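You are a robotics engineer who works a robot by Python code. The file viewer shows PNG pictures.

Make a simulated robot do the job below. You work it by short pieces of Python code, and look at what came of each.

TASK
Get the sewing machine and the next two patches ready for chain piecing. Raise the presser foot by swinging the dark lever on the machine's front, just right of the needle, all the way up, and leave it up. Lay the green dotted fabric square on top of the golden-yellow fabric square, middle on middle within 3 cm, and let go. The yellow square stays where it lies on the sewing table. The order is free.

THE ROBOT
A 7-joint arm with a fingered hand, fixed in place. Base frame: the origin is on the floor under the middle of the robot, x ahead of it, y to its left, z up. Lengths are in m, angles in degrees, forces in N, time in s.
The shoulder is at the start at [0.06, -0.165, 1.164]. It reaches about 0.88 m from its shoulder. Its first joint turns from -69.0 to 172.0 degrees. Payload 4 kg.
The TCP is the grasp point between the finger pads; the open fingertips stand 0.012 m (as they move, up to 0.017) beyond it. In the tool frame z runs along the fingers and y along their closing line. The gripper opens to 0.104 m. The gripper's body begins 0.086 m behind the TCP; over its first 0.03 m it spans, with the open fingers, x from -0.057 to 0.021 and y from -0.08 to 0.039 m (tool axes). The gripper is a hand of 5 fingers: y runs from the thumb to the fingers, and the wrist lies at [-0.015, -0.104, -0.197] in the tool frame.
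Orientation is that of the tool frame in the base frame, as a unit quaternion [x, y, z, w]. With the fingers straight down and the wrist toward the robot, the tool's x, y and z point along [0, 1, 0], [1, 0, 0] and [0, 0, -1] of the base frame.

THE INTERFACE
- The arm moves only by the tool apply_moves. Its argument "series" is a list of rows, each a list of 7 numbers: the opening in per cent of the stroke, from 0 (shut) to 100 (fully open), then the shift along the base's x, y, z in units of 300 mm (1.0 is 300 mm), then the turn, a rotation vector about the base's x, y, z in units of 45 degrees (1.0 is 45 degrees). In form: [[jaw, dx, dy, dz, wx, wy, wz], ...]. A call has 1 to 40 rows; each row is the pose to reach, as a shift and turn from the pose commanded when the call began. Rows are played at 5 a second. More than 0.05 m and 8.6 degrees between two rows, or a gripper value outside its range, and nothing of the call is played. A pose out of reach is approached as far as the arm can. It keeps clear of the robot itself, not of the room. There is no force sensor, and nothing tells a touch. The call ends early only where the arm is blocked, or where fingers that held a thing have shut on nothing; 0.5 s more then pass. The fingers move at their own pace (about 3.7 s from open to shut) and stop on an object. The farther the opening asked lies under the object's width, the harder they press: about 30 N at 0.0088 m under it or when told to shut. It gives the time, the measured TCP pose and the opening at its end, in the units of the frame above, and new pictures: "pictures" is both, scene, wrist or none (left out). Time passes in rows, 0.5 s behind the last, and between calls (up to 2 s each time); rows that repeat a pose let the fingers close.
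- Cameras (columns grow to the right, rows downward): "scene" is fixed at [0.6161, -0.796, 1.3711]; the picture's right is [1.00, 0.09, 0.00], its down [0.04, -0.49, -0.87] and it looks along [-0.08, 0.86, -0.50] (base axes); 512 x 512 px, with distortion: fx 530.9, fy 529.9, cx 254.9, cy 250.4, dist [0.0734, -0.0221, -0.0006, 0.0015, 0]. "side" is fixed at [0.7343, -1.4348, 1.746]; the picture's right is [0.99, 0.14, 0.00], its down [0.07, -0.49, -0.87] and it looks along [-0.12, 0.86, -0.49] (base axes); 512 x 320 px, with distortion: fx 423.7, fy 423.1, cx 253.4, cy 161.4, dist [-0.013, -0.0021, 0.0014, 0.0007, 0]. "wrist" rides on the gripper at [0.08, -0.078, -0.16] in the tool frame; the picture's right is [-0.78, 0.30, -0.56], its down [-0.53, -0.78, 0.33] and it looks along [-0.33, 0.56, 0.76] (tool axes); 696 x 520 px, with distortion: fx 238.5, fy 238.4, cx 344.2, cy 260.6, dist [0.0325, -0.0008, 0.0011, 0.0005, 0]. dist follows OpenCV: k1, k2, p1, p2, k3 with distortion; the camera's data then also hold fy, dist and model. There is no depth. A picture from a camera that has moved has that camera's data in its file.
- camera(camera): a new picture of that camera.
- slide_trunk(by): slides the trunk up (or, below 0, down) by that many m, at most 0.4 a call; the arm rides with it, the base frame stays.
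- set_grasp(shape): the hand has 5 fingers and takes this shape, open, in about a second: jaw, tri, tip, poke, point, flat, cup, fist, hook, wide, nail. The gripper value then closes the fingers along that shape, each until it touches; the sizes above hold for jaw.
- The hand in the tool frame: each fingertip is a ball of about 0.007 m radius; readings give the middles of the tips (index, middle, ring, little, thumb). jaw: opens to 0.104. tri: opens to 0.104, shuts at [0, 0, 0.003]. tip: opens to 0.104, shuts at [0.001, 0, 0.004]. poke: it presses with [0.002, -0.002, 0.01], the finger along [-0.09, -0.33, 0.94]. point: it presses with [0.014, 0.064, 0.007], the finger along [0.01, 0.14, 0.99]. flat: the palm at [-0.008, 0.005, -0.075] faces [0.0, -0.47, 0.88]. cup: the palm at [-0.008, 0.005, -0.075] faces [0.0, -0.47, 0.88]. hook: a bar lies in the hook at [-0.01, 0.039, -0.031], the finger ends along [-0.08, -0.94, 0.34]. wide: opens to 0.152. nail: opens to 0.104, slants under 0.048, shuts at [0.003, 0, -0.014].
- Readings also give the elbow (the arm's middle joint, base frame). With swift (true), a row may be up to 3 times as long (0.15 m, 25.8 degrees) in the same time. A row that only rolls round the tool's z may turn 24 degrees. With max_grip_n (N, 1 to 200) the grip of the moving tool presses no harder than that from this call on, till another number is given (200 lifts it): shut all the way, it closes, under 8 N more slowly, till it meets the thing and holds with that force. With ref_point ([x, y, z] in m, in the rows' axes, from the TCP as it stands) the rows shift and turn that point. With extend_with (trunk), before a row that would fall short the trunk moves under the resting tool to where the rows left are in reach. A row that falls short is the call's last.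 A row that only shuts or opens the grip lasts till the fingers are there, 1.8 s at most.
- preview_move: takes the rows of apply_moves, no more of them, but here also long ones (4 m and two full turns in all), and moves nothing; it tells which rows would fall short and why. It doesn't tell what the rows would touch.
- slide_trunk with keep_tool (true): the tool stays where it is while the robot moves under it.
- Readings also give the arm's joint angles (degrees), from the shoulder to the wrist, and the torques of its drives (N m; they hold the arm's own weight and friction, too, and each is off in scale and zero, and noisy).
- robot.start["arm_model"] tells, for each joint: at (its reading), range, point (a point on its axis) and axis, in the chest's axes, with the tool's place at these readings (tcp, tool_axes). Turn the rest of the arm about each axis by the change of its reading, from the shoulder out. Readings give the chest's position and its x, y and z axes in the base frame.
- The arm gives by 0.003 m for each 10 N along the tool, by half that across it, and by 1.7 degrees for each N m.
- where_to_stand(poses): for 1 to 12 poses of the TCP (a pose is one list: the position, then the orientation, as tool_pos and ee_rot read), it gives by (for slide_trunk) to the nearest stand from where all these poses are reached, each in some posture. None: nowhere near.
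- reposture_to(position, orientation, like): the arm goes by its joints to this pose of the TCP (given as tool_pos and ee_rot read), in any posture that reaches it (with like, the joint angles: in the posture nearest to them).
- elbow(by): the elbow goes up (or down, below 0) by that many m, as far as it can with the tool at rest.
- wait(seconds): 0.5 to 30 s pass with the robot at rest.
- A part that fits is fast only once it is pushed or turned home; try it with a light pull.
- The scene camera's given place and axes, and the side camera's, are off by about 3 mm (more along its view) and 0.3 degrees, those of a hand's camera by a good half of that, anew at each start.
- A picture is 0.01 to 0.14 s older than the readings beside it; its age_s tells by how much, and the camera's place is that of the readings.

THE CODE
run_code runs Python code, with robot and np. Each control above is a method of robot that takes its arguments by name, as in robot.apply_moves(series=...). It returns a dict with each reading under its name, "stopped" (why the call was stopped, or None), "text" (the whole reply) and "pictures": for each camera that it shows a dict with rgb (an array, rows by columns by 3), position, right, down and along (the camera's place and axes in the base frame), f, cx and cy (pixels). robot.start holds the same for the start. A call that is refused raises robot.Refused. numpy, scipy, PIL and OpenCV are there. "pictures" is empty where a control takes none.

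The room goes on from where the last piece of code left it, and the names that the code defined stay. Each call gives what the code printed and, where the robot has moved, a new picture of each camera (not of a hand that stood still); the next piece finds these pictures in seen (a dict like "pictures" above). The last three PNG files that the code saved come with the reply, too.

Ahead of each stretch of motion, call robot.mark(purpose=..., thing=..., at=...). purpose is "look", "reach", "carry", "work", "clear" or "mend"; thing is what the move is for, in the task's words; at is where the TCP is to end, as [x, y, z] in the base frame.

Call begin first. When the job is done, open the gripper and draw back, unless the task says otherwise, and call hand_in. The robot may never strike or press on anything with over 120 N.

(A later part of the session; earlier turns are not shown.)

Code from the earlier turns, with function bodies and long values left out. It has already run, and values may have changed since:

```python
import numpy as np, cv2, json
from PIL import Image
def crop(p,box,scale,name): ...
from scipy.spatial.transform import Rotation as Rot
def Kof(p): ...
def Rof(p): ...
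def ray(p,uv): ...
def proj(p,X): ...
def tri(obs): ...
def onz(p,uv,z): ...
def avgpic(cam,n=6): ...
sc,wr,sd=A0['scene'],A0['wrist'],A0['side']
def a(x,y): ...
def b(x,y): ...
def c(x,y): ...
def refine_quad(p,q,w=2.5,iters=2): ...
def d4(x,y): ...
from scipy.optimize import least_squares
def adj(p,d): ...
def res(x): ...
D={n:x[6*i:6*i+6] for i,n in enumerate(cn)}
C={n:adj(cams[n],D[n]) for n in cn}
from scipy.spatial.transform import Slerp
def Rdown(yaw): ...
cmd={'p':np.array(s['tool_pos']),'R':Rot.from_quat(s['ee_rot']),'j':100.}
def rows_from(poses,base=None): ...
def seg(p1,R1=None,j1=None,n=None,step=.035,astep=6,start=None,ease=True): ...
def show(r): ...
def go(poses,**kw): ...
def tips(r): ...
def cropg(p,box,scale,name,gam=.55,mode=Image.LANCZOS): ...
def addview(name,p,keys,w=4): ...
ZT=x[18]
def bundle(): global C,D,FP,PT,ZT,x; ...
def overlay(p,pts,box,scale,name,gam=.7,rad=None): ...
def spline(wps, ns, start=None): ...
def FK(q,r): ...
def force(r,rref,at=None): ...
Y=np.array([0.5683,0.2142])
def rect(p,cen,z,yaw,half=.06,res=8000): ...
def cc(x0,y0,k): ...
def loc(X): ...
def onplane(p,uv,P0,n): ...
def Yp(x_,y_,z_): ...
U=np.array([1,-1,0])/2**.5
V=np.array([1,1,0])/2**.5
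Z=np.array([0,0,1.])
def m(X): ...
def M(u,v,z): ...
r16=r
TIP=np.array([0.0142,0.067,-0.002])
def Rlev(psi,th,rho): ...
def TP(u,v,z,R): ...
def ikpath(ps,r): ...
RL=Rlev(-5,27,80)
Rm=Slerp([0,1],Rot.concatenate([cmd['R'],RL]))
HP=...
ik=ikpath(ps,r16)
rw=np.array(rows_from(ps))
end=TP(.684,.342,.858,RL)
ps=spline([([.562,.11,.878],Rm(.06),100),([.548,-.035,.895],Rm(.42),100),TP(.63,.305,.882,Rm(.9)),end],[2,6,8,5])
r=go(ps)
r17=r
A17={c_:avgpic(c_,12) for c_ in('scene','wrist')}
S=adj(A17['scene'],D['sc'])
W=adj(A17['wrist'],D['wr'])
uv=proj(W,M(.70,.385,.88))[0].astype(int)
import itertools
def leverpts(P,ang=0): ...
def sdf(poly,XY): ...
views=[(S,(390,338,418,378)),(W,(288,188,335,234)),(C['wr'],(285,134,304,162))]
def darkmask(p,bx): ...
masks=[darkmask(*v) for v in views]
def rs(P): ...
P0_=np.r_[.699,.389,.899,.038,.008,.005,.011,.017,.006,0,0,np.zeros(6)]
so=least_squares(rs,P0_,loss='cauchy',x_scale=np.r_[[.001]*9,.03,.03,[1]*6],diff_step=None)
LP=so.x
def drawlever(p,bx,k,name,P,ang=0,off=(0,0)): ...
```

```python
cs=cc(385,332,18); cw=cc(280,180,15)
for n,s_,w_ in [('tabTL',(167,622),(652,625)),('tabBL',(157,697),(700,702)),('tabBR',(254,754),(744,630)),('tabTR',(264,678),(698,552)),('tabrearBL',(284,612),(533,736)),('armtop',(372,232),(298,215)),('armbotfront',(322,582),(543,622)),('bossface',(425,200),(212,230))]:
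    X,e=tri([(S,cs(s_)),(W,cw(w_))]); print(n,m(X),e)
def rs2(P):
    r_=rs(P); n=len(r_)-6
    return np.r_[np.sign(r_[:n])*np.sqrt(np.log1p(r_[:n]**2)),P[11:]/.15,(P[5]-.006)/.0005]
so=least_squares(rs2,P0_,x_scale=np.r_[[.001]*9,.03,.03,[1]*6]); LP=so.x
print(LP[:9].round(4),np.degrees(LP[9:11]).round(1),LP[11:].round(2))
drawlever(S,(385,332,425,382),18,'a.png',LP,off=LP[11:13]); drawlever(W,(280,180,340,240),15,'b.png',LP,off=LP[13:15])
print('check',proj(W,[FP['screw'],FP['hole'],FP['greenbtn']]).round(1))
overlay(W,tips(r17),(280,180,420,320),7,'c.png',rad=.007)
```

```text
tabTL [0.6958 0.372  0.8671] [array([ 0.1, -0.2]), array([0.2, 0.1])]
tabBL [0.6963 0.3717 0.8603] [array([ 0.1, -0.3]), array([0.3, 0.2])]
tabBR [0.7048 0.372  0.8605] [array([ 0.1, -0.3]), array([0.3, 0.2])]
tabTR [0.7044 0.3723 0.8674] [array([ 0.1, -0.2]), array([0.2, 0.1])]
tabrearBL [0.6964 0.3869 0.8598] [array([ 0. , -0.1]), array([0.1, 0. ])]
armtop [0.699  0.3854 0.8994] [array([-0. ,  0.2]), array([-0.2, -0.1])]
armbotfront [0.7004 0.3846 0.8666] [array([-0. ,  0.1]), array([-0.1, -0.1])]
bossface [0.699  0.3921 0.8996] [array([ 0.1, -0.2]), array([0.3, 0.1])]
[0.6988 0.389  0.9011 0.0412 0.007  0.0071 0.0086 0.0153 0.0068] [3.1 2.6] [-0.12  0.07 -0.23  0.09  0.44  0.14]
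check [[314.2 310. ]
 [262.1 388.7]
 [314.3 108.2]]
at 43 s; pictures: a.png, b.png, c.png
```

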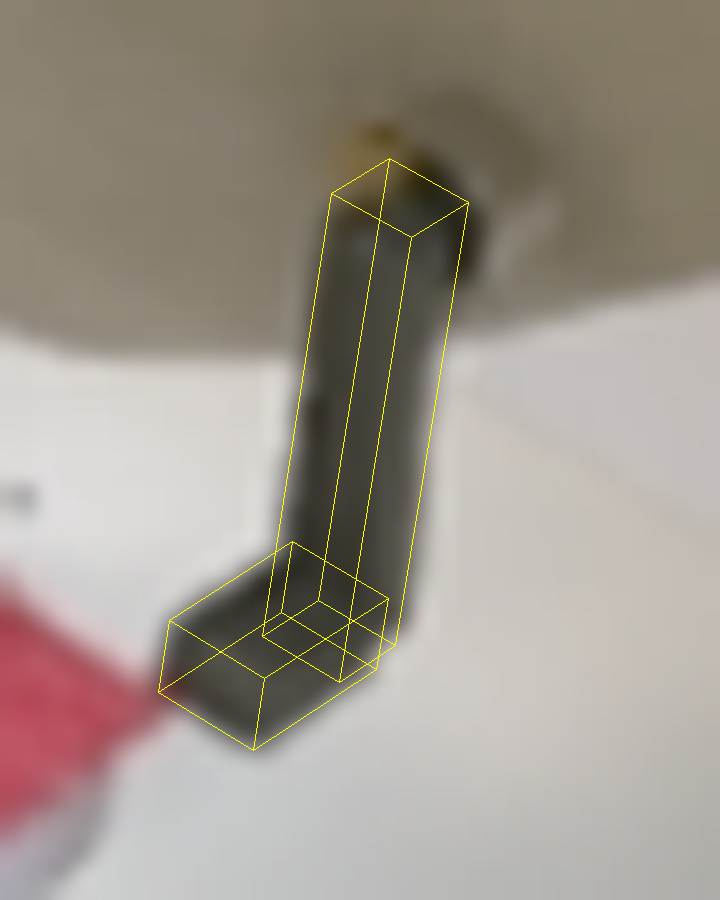

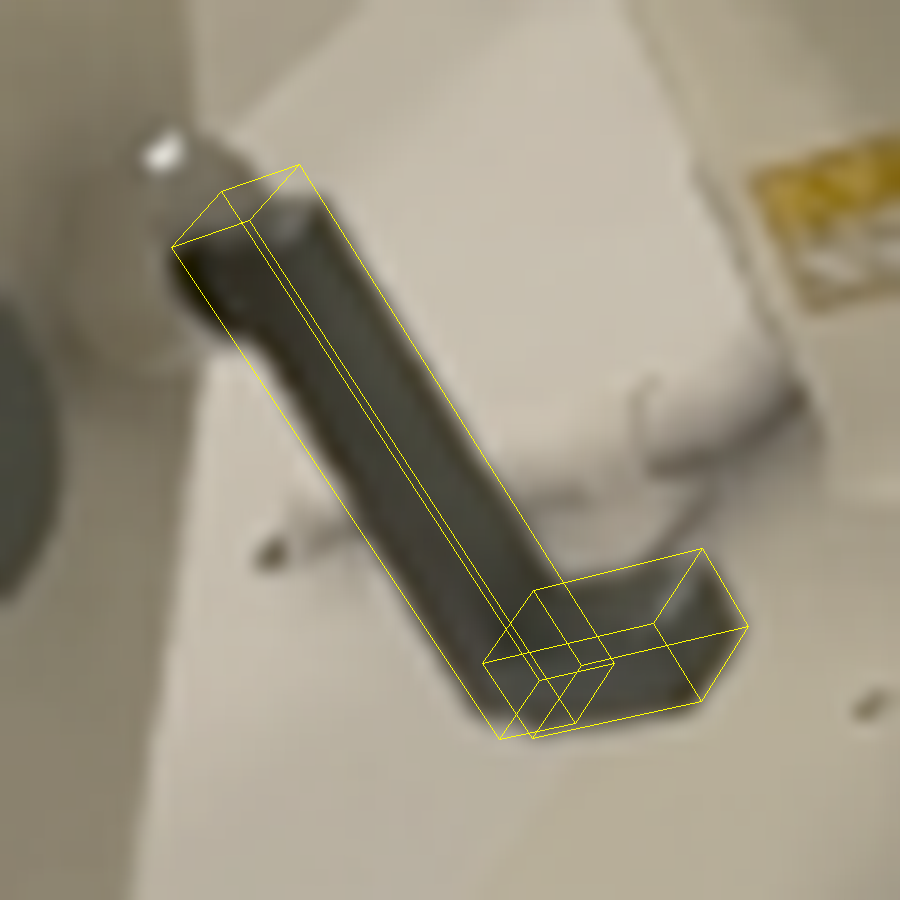

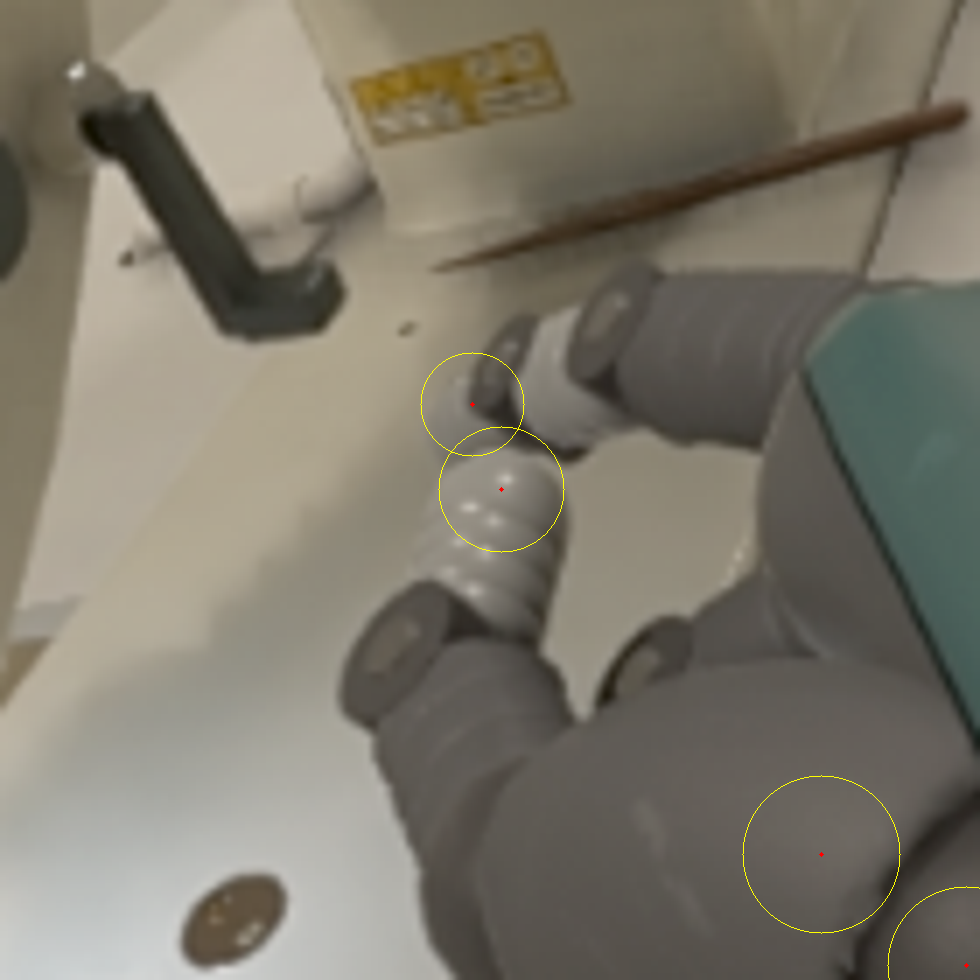

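```python
TIP=np.array([0.0137,0.0626,0.0])
ps=spline([TP(.682,.366,.861,RL),TP(.685,.3805,.8635,RL)],[3,3])
robot.mark(purpose="reach",thing="dark presser-foot lever",at=list(ps[-1][0]))
r=go(ps,pictures='both'); r18=r; print(m(tips(r))[0])
cropg(r['pictures']['wrist'],(300,180,400,280),9,'c.png',.6)
ps=[TP(u_,.3805,.8635,RL) for u_ in(.689,.692,.695)]
robot.mark(purpose="work",thing="dark presser-foot lever",at=list(TP(.735,.38,.89,RL)[0]))
r=go(ps,pictures='both'); r19=r; print(m(tips(r))[0]); f,dt=force(r,r18,tips(r)[0]); print(m(f),dt)
drawlever(adj(r['pictures']['scene'],D['sc']),(365,320,445,395),12,'a.png',LP)
drawlever(adj(r['pictures']['wrist'],D['wr']),(300,180,400,280),9,'b.png',LP)
```

```text
stopped None
t 45.4
tool_pos [0.7045, -0.1766, 0.8429]
ee_rot [0.772, 0.361, 0.505, -0.136]
finger_gap 0.096
fingertips [[0.0137, 0.0626, -0.0001], [-0.0097, -0.0067, -0.0582], [-0.0248, -0.0105, -0.062], [-0.0374, -0.0103, -0.0663], [0.0177, 0.0313, -0.0272]]
joint angles [21.1, 27.6, -23.5, 86.6, -4.8, -27.5, 104.7]
joint torques [13.78, 4.43, 5.48, 7.15, -0.43, 0.85, -0.13]
elbow [0.1856, -0.3167, 0.8878]
chest position [0.003, -0.0038, 1.1639]
err mm [-2.4  0.4  1.1] deg [ 0.05 -0.05  0.13]
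[0.683  0.3792 0.8647]
stopped None
t 46.5
tool_pos [0.7127, -0.1832, 0.8424]
ee_rot [0.772, 0.361, 0.504, -0.135]
finger_gap 0.096
fingertips [[0.0137, 0.0608, 0.0009], [-0.0097, -0.0067, -0.0582], [-0.0248, -0.0105, -0.062], [-0.0374, -0.0103, -0.0663], [0.0177, 0.0313, -0.0272]]
joint angles [22.5, 28.0, -23.9, 84.5, -3.6, -26.3, 104.3]
joint torques [14.66, 5.35, 6.09, 7.04, -0.43, 0.86, -0.07]
elbow [0.194, -0.3165, 0.8944]
chest position [0.003, -0.0038, 1.1639]
err mm [-1.2  0.9  0.6] deg [-0.08 -0.    0.09]
[0.6918 0.3812 0.8635]
[-1.6263 -0.6364 -0.4   ] [ 0.88  0.92  0.61 -0.11  0.    0.01  0.06]
at 46 s; pictures: scene, wrist, side, c.png, a.png, b.png
```

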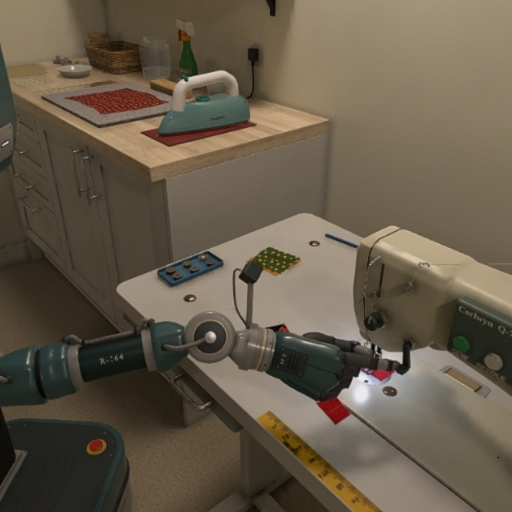

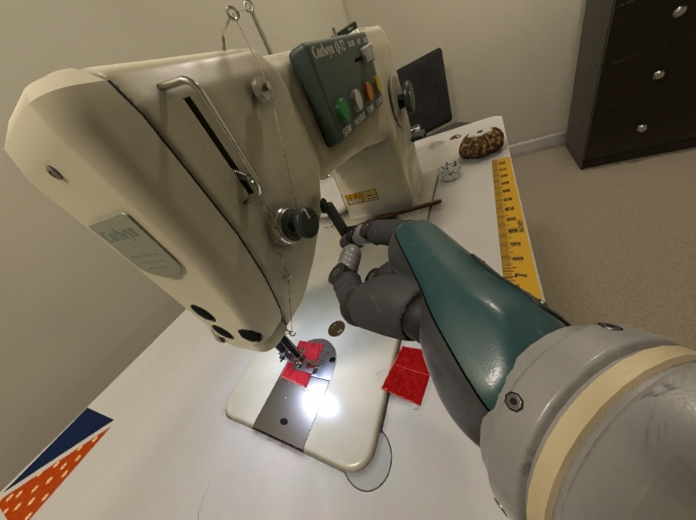

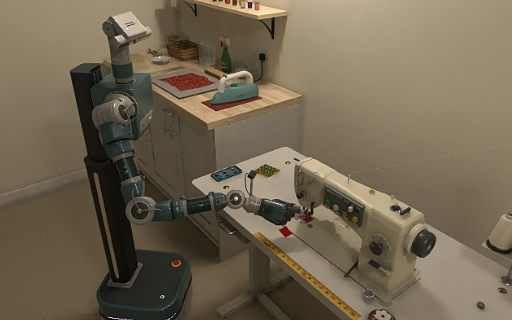

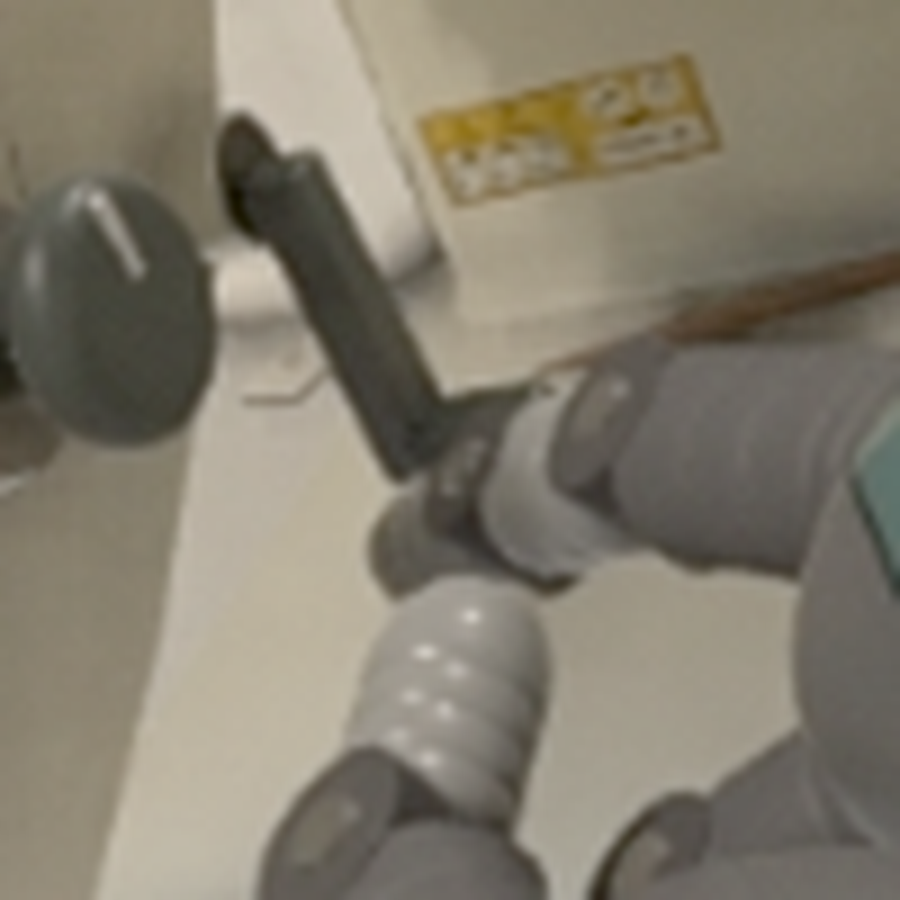

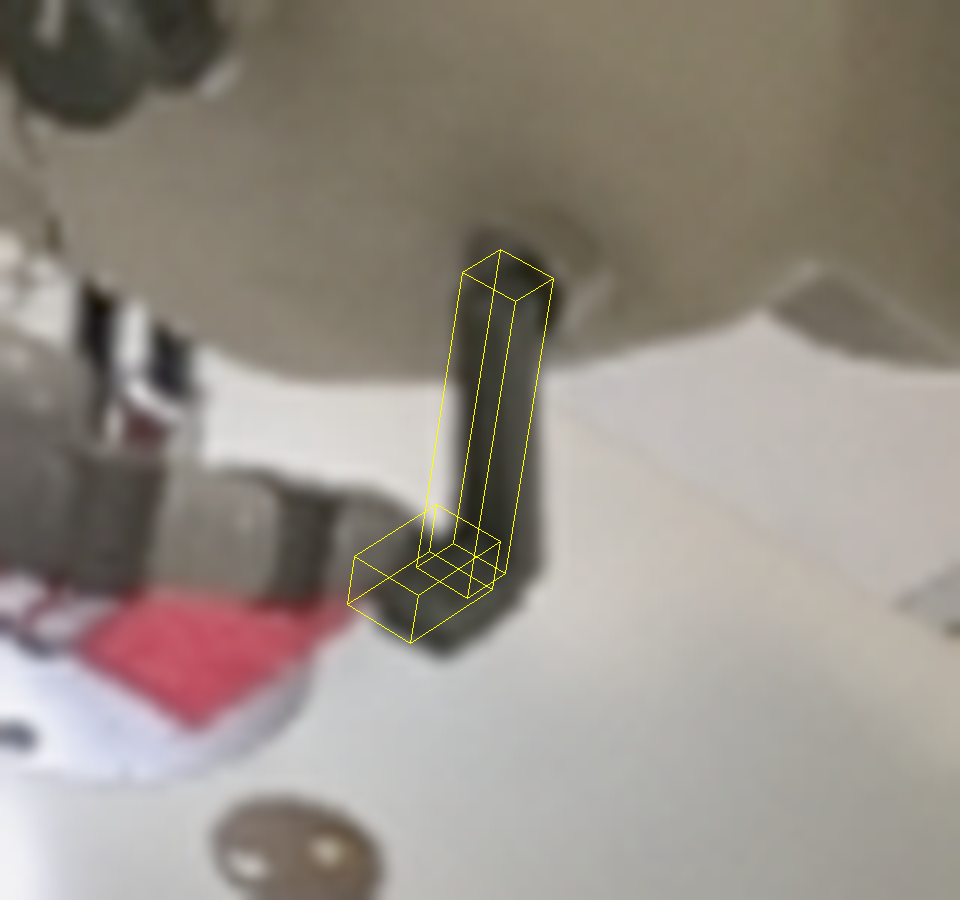

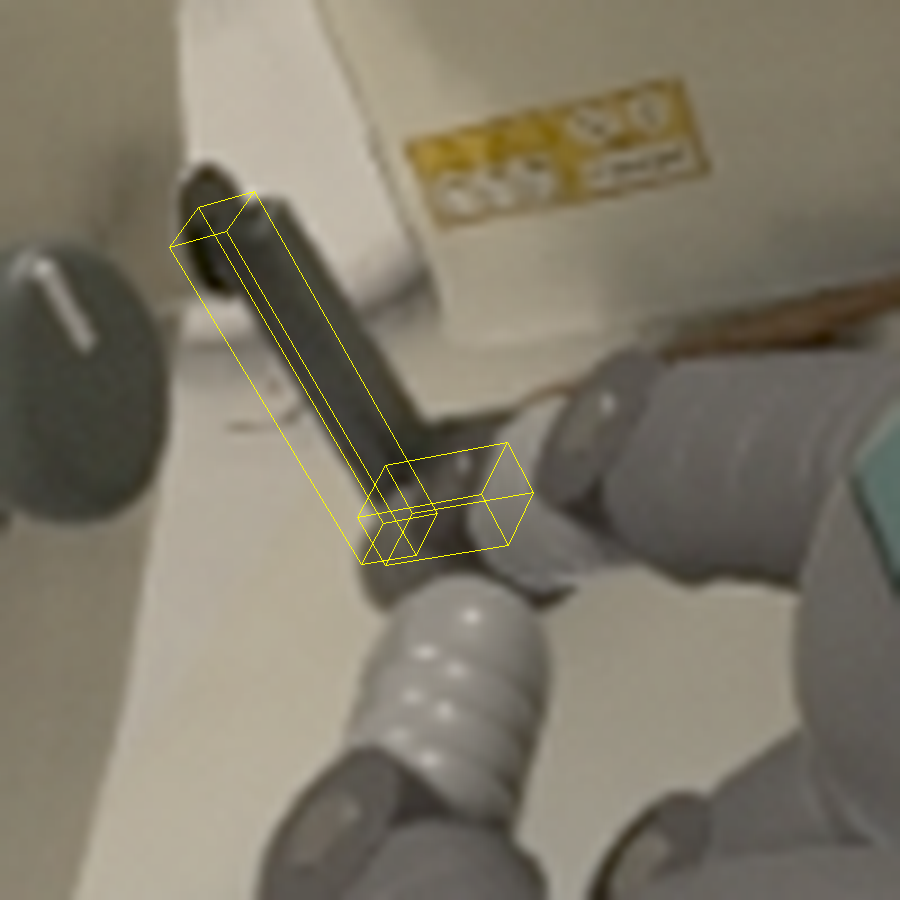

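```python
PU,PZ=.6995,.8995
def arc(a_,r_=.0357,d=.0105,v=.3805):
    a_=np.radians(a_); return TP(PU+r_*np.sin(a_)-d*np.cos(a_),v,PZ-r_*np.cos(a_)-d*np.sin(a_),RL)
LP2=np.r_[PU,.387,PZ,.0393,.007,.006,.0086,.0153,.0068,0,0]
def report(r,ang):
    t=m(tips(r))[0]; print('tip',t,'polar',np.hypot(t[0]-PU,t[2]-PZ).round(4),np.degrees(np.arctan2(t[0]-PU,PZ-t[2])).round(1)); f,dt=force(r,r18,tips(r)[0]); print('F',m(f),dt)
    S_=adj(r['pictures']['scene'],D['sc'])
    drawlever(S_,(355,310,455,395),10,'a.png',LP2,ang)
    cropg(r['pictures']['wrist'],(230,170,400,400),4,'b.png',.6)
    cropg(S_,(355,310,455,395),10,'c.png',.6)
r=go([arc(a_) for a_ in np.arange(15,51,5)],pictures='both'); r20=r; report(r,50)
```

```text
stopped None
t 48.5
tool_pos [0.7312, -0.2031, 0.8477]
ee_rot [0.772, 0.361, 0.504, -0.135]
finger_gap 0.0002
fingertips [[0.0147, 0.0627, 0.0], [-0.0097, -0.0067, -0.0582], [-0.0248, -0.0105, -0.062], [-0.0374, -0.0103, -0.0663], [0.0177, 0.0313, -0.0272]]
joint angles [26.4, 30.4, -26.6, 80.3, -0.8, -24.1, 105.2]
joint torques [14.77, 5.37, 5.68, 6.8, -0.42, 1.01, -0.06]
elbow [0.2094, -0.3276, 0.903]
chest position [0.0025, -0.0025, 1.1634]
err mm [-0.5 -1.3  0.9] deg [-0.08 -0.    0.09]
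tip [0.7206 0.3798 0.8704] polar 0.0359 35.9
F [-2.2627 -1.9799 -0.2   ] [ 0.99  0.94  0.2  -0.35  0.01  0.16  0.07]
at 49 s; pictures: scene, wrist, side, a.png, b.png, c.png
```

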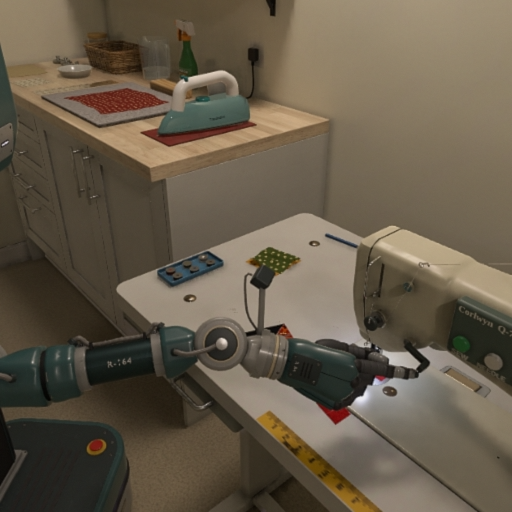

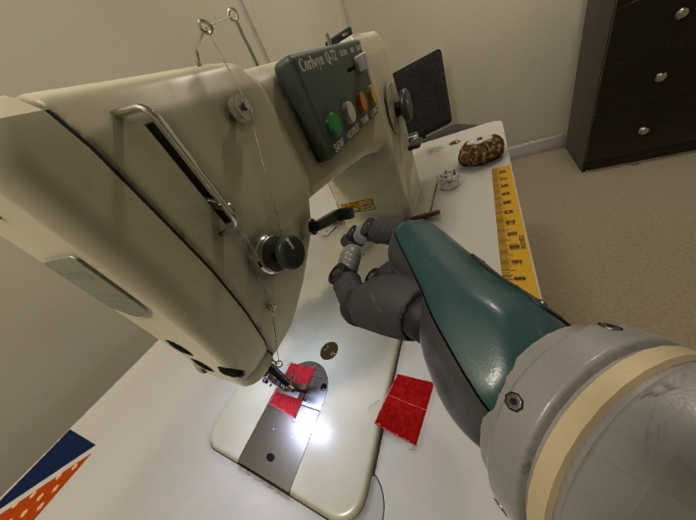

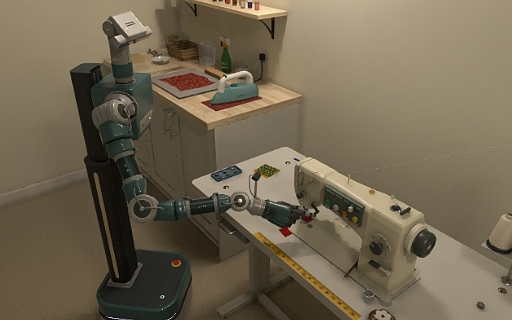

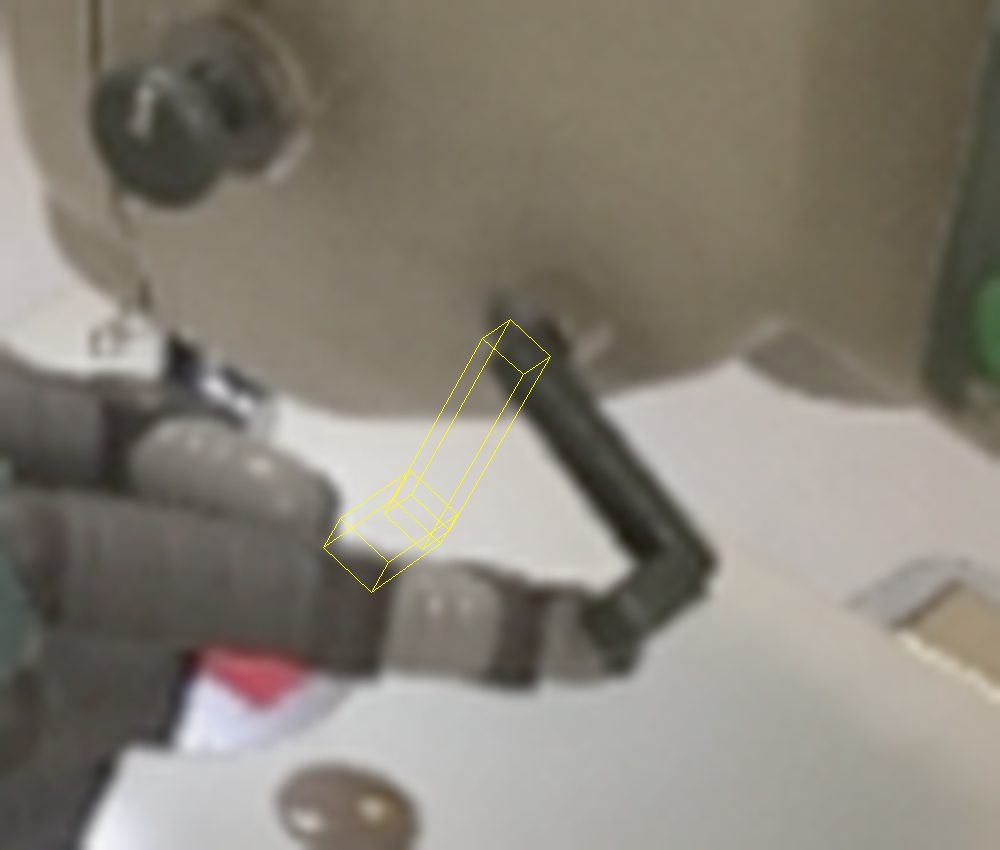

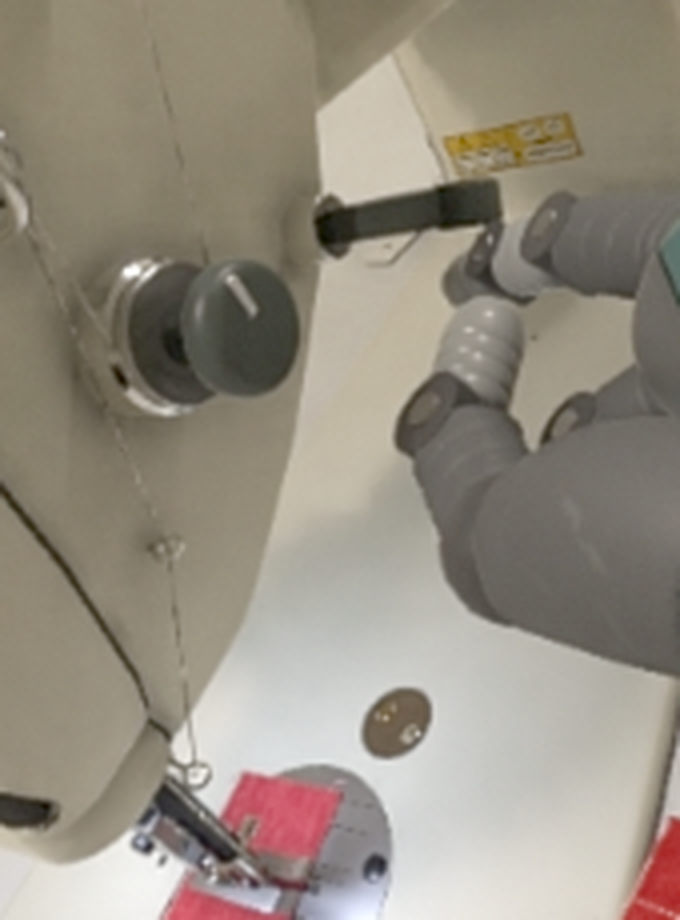

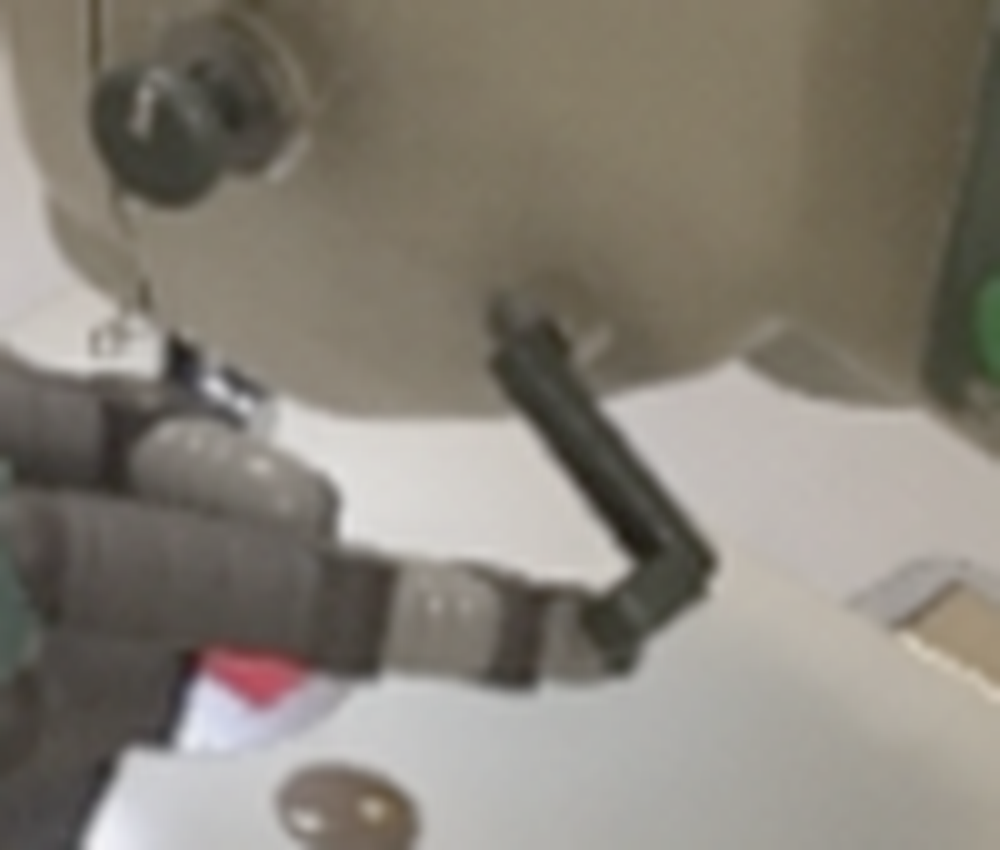

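```python
def levangle(p,uv):
    # uv: pixel of the centre of the tab's front face
    X=m(onplane(p,uv,M(0,.372,0),V)); return np.degrees(np.arctan2(X[0]-PU,PZ-X[2])).round(1),np.hypot(X[0]-PU,PZ-X[2]).round(4)
A20={c_:avgpic(c_,8) for c_ in('scene','wrist')}
S=adj(A20['scene'],D['sc']); W=adj(A20['wrist'],D['wr'])
print(levangle(S,cc(355,310,10)((612,628))))
drawlever(S,(385,330,445,385),16,'a.png',LP2,np.radians(60))
drawlever(W,(295,190,375,260),12,'b.png',LP2,np.radians(60))
cropg(W,(250,340,340,430),11,'c.png',.7)
```

```text
(np.float64(55.1), np.float64(0.0355))
at 49 s; pictures: a.png, b.png, c.png
```

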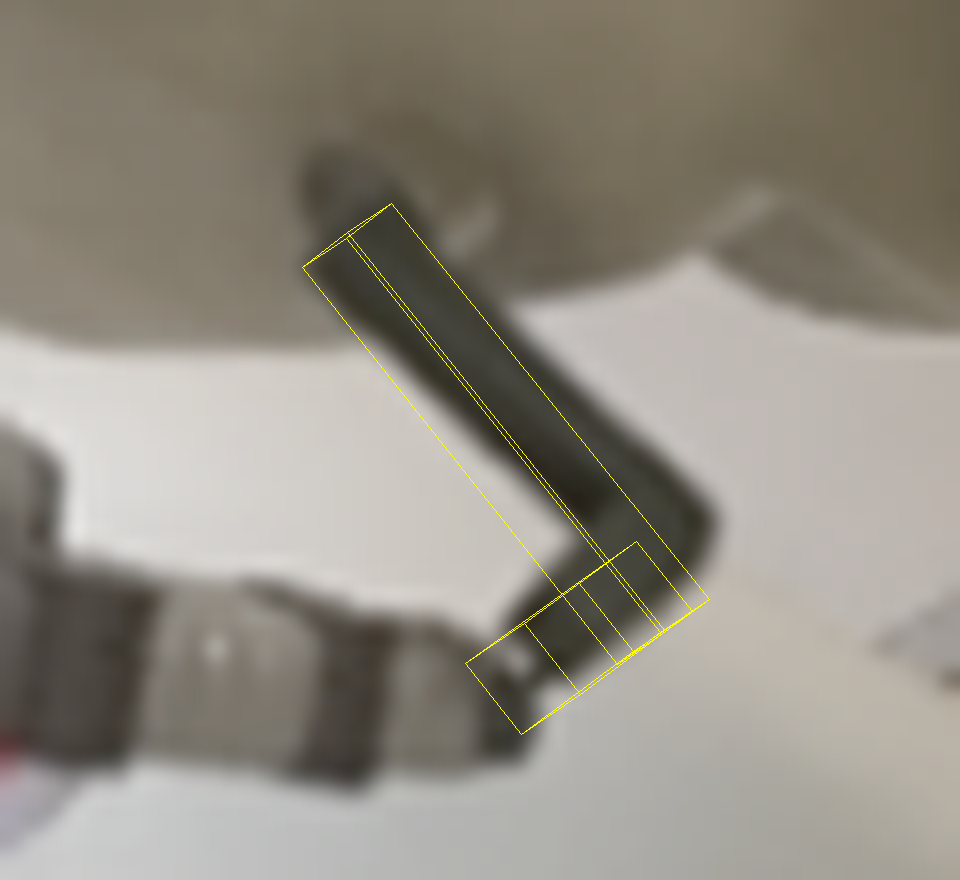

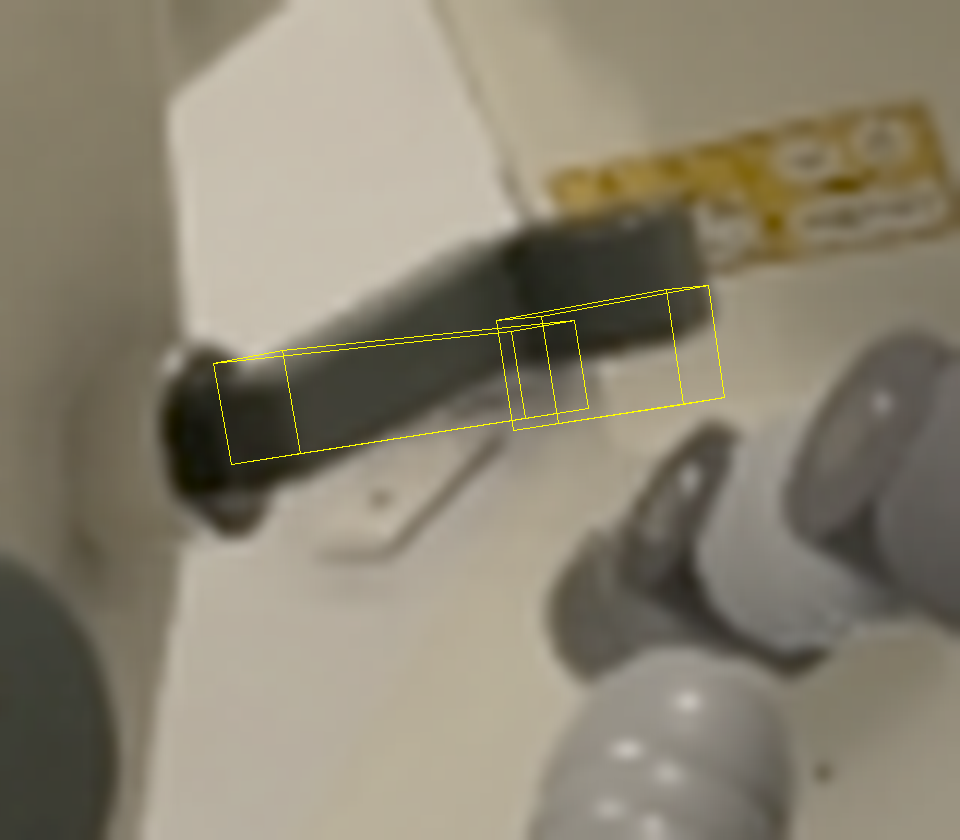

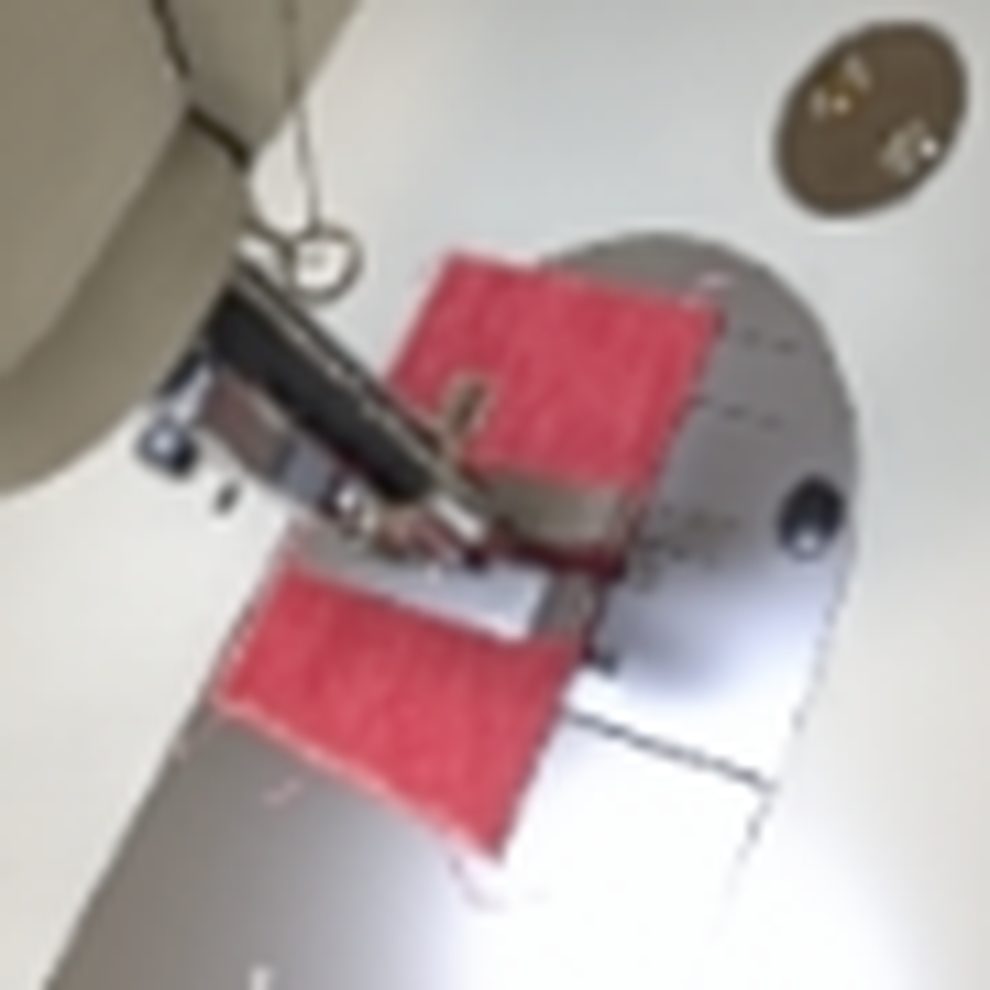

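```python
r=go([arc(a_) for a_ in (56,62,66,69,72)],pictures='both'); r21=r
t=m(tips(r))[0]; print('tip',t,np.degrees(np.arctan2(t[0]-PU,PZ-t[2])).round(1)); f,dt=force(r,r20,tips(r)[0]); print('F',m(f),dt)
A21={c_:avgpic(c_,4) for c_ in('scene','wrist')}
S=adj(A21['scene'],D['sc']); W=adj(A21['wrist'],D['wr'])
drawlever(adj(A20['scene'],D['sc']),(385,330,445,385),14,'a.png',LP2,np.radians(71))
drawlever(S,(385,330,445,385),14,'b.png',LP2,np.radians(71))
drawlever(W,(300,195,380,265),12,'c.png',LP2,np.radians(71))
```

```text
stopped None
t 50.1
tool_pos [0.7368, -0.2087, 0.8551]
ee_rot [0.773, 0.359, 0.505, -0.137]
finger_gap 0.0958
fingertips [[0.0127, 0.06, 0.0009], [-0.0097, -0.0067, -0.0582], [-0.0248, -0.0105, -0.062], [-0.0374, -0.0103, -0.0663], [0.0177, 0.0313, -0.0272]]
joint angles [28.1, 31.3, -27.4, 79.4, 1.4, -24.4, 104.6]
joint torques [17.42, 6.48, 7.65, 7.6, -0.55, 1.38, -0.08]
elbow [0.2153, -0.3369, 0.9141]
chest position [0.0024, -0.0025, 1.1633]
err mm [-2.   0.3 -1.7] deg [ 0.24  0.08 -0.03]
tip [0.7263 0.3796 0.8749] 47.5
F [-2.4042 -0.5657 -2.7   ] [ 2.65  1.11  1.97  0.8  -0.13  0.37 -0.02]
at 50 s; pictures: scene, wrist, side, a.png, b.png, c.png
```

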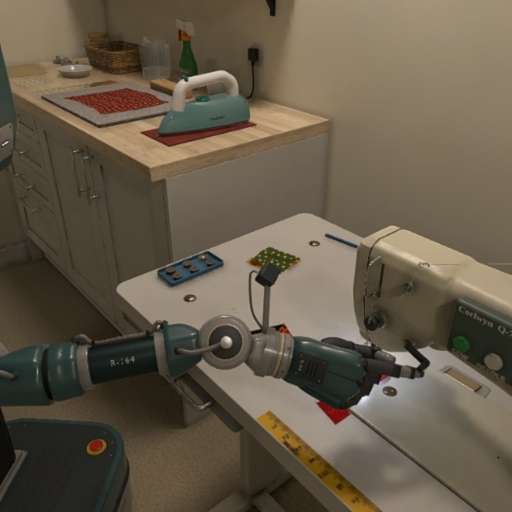

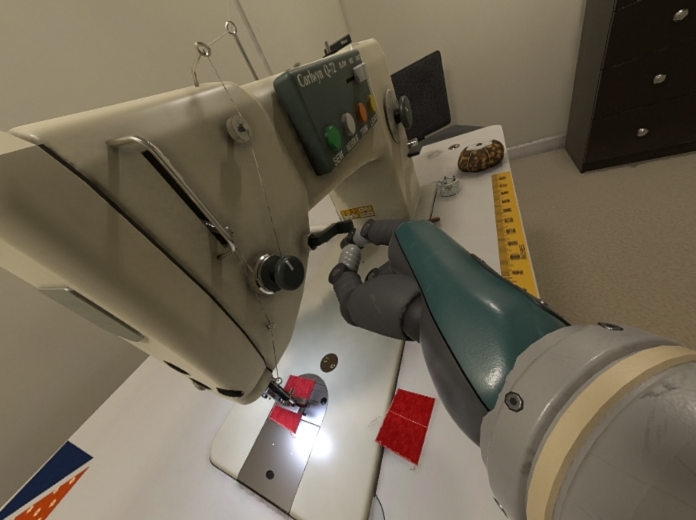

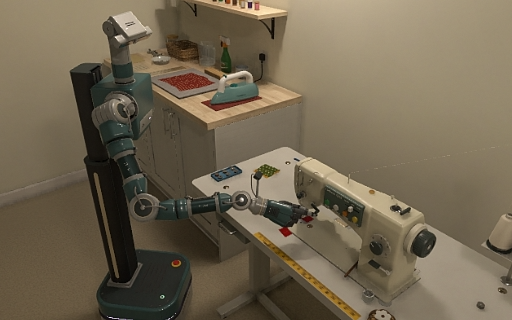

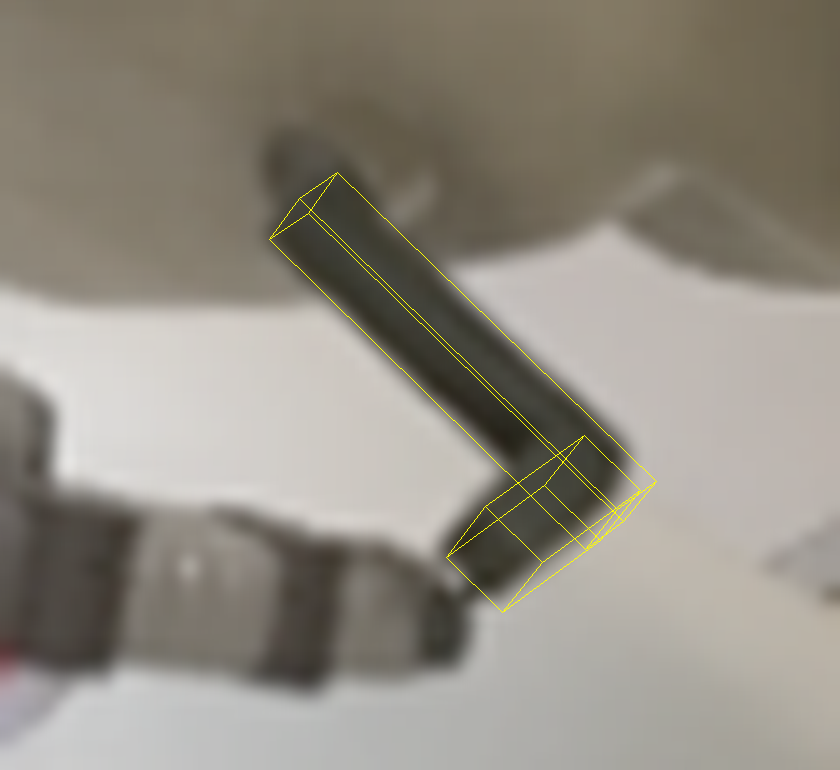

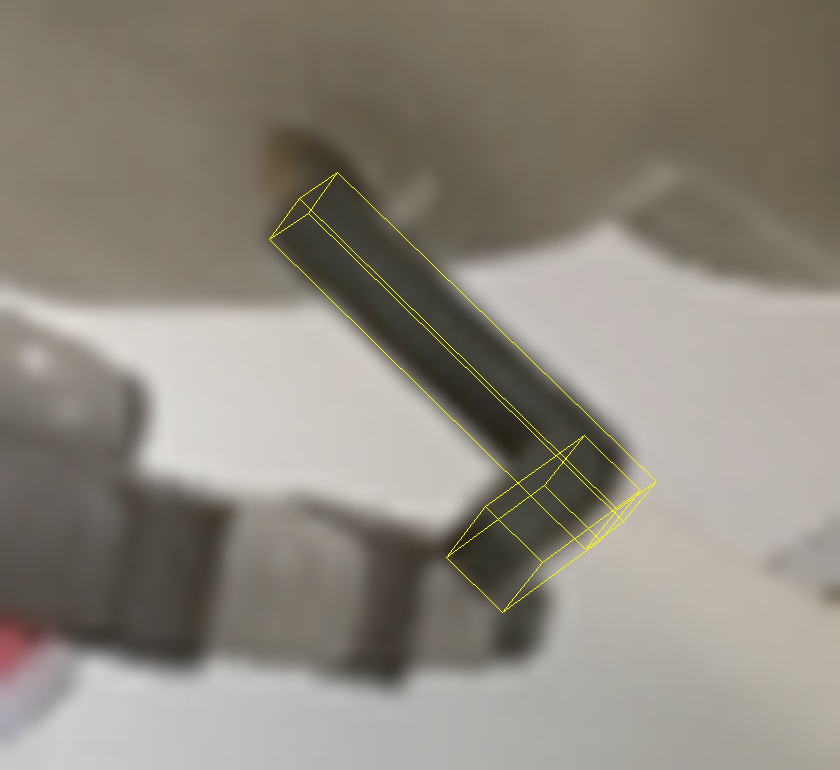

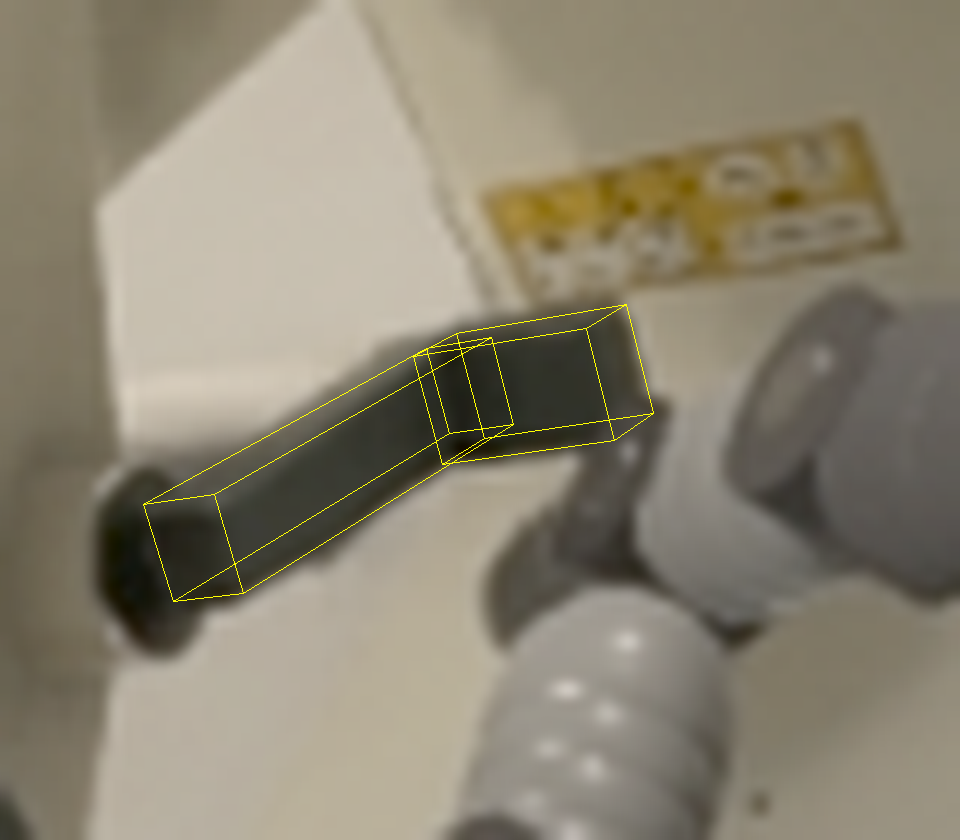

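```python
ps=spline([TP(.725,.372,.874,RL),TP(.718,.345,.877,RL),TP(.68,.24,.93,RL)],[2,2,5])
robot.mark(purpose="clear",thing="dark presser-foot lever",at=list(ps[-1][0]))
r=go(ps); r22=r
A22={c_:avgpic(c_,6) for c_ in('scene','wrist','side')}
S=adj(A22['scene'],D['sc'])
Image.fromarray(np.hstack([cv2.resize(p['rgb'][210:440,225:475],None,fx=3,fy=3,interpolation=cv2.INTER_CUBIC) for p in (sc,S)])).save('a.png')
drawlever(S,(345,315,445,400),10,'b.png',LP2,np.radians(71))
Image.fromarray(np.hstack([rect(p,Y,ZT+.002,56,half=.075,res=4000) for p in (C['sc'],S)])).save('c.png')
```

```text
stopped None
t 52.4
tool_pos [0.6031, -0.2742, 0.9093]
ee_rot [0.773, 0.36, 0.505, -0.135]
finger_gap 0.0
fingertips [[0.0146, 0.0631, 0.0002], [-0.0097, -0.0067, -0.0582], [-0.0248, -0.0105, -0.062], [-0.0374, -0.0103, -0.0663], [0.0177, 0.0313, -0.0272]]
joint angles [3.2, 51.4, -12.4, 109.8, 7.1, -30.0, 111.3]
joint torques [8.91, 9.93, 7.34, 5.13, -0.39, 0.93, -0.15]
elbow [0.0893, -0.4288, 0.9485]
chest position [0.0008, -0.0042, 1.1641]
err mm [-0.9 -1.4  1. ] deg [ 0.01 -0.02 -0.06]
at 52 s; pictures: scene, wrist, side, a.png, b.png, c.png
```

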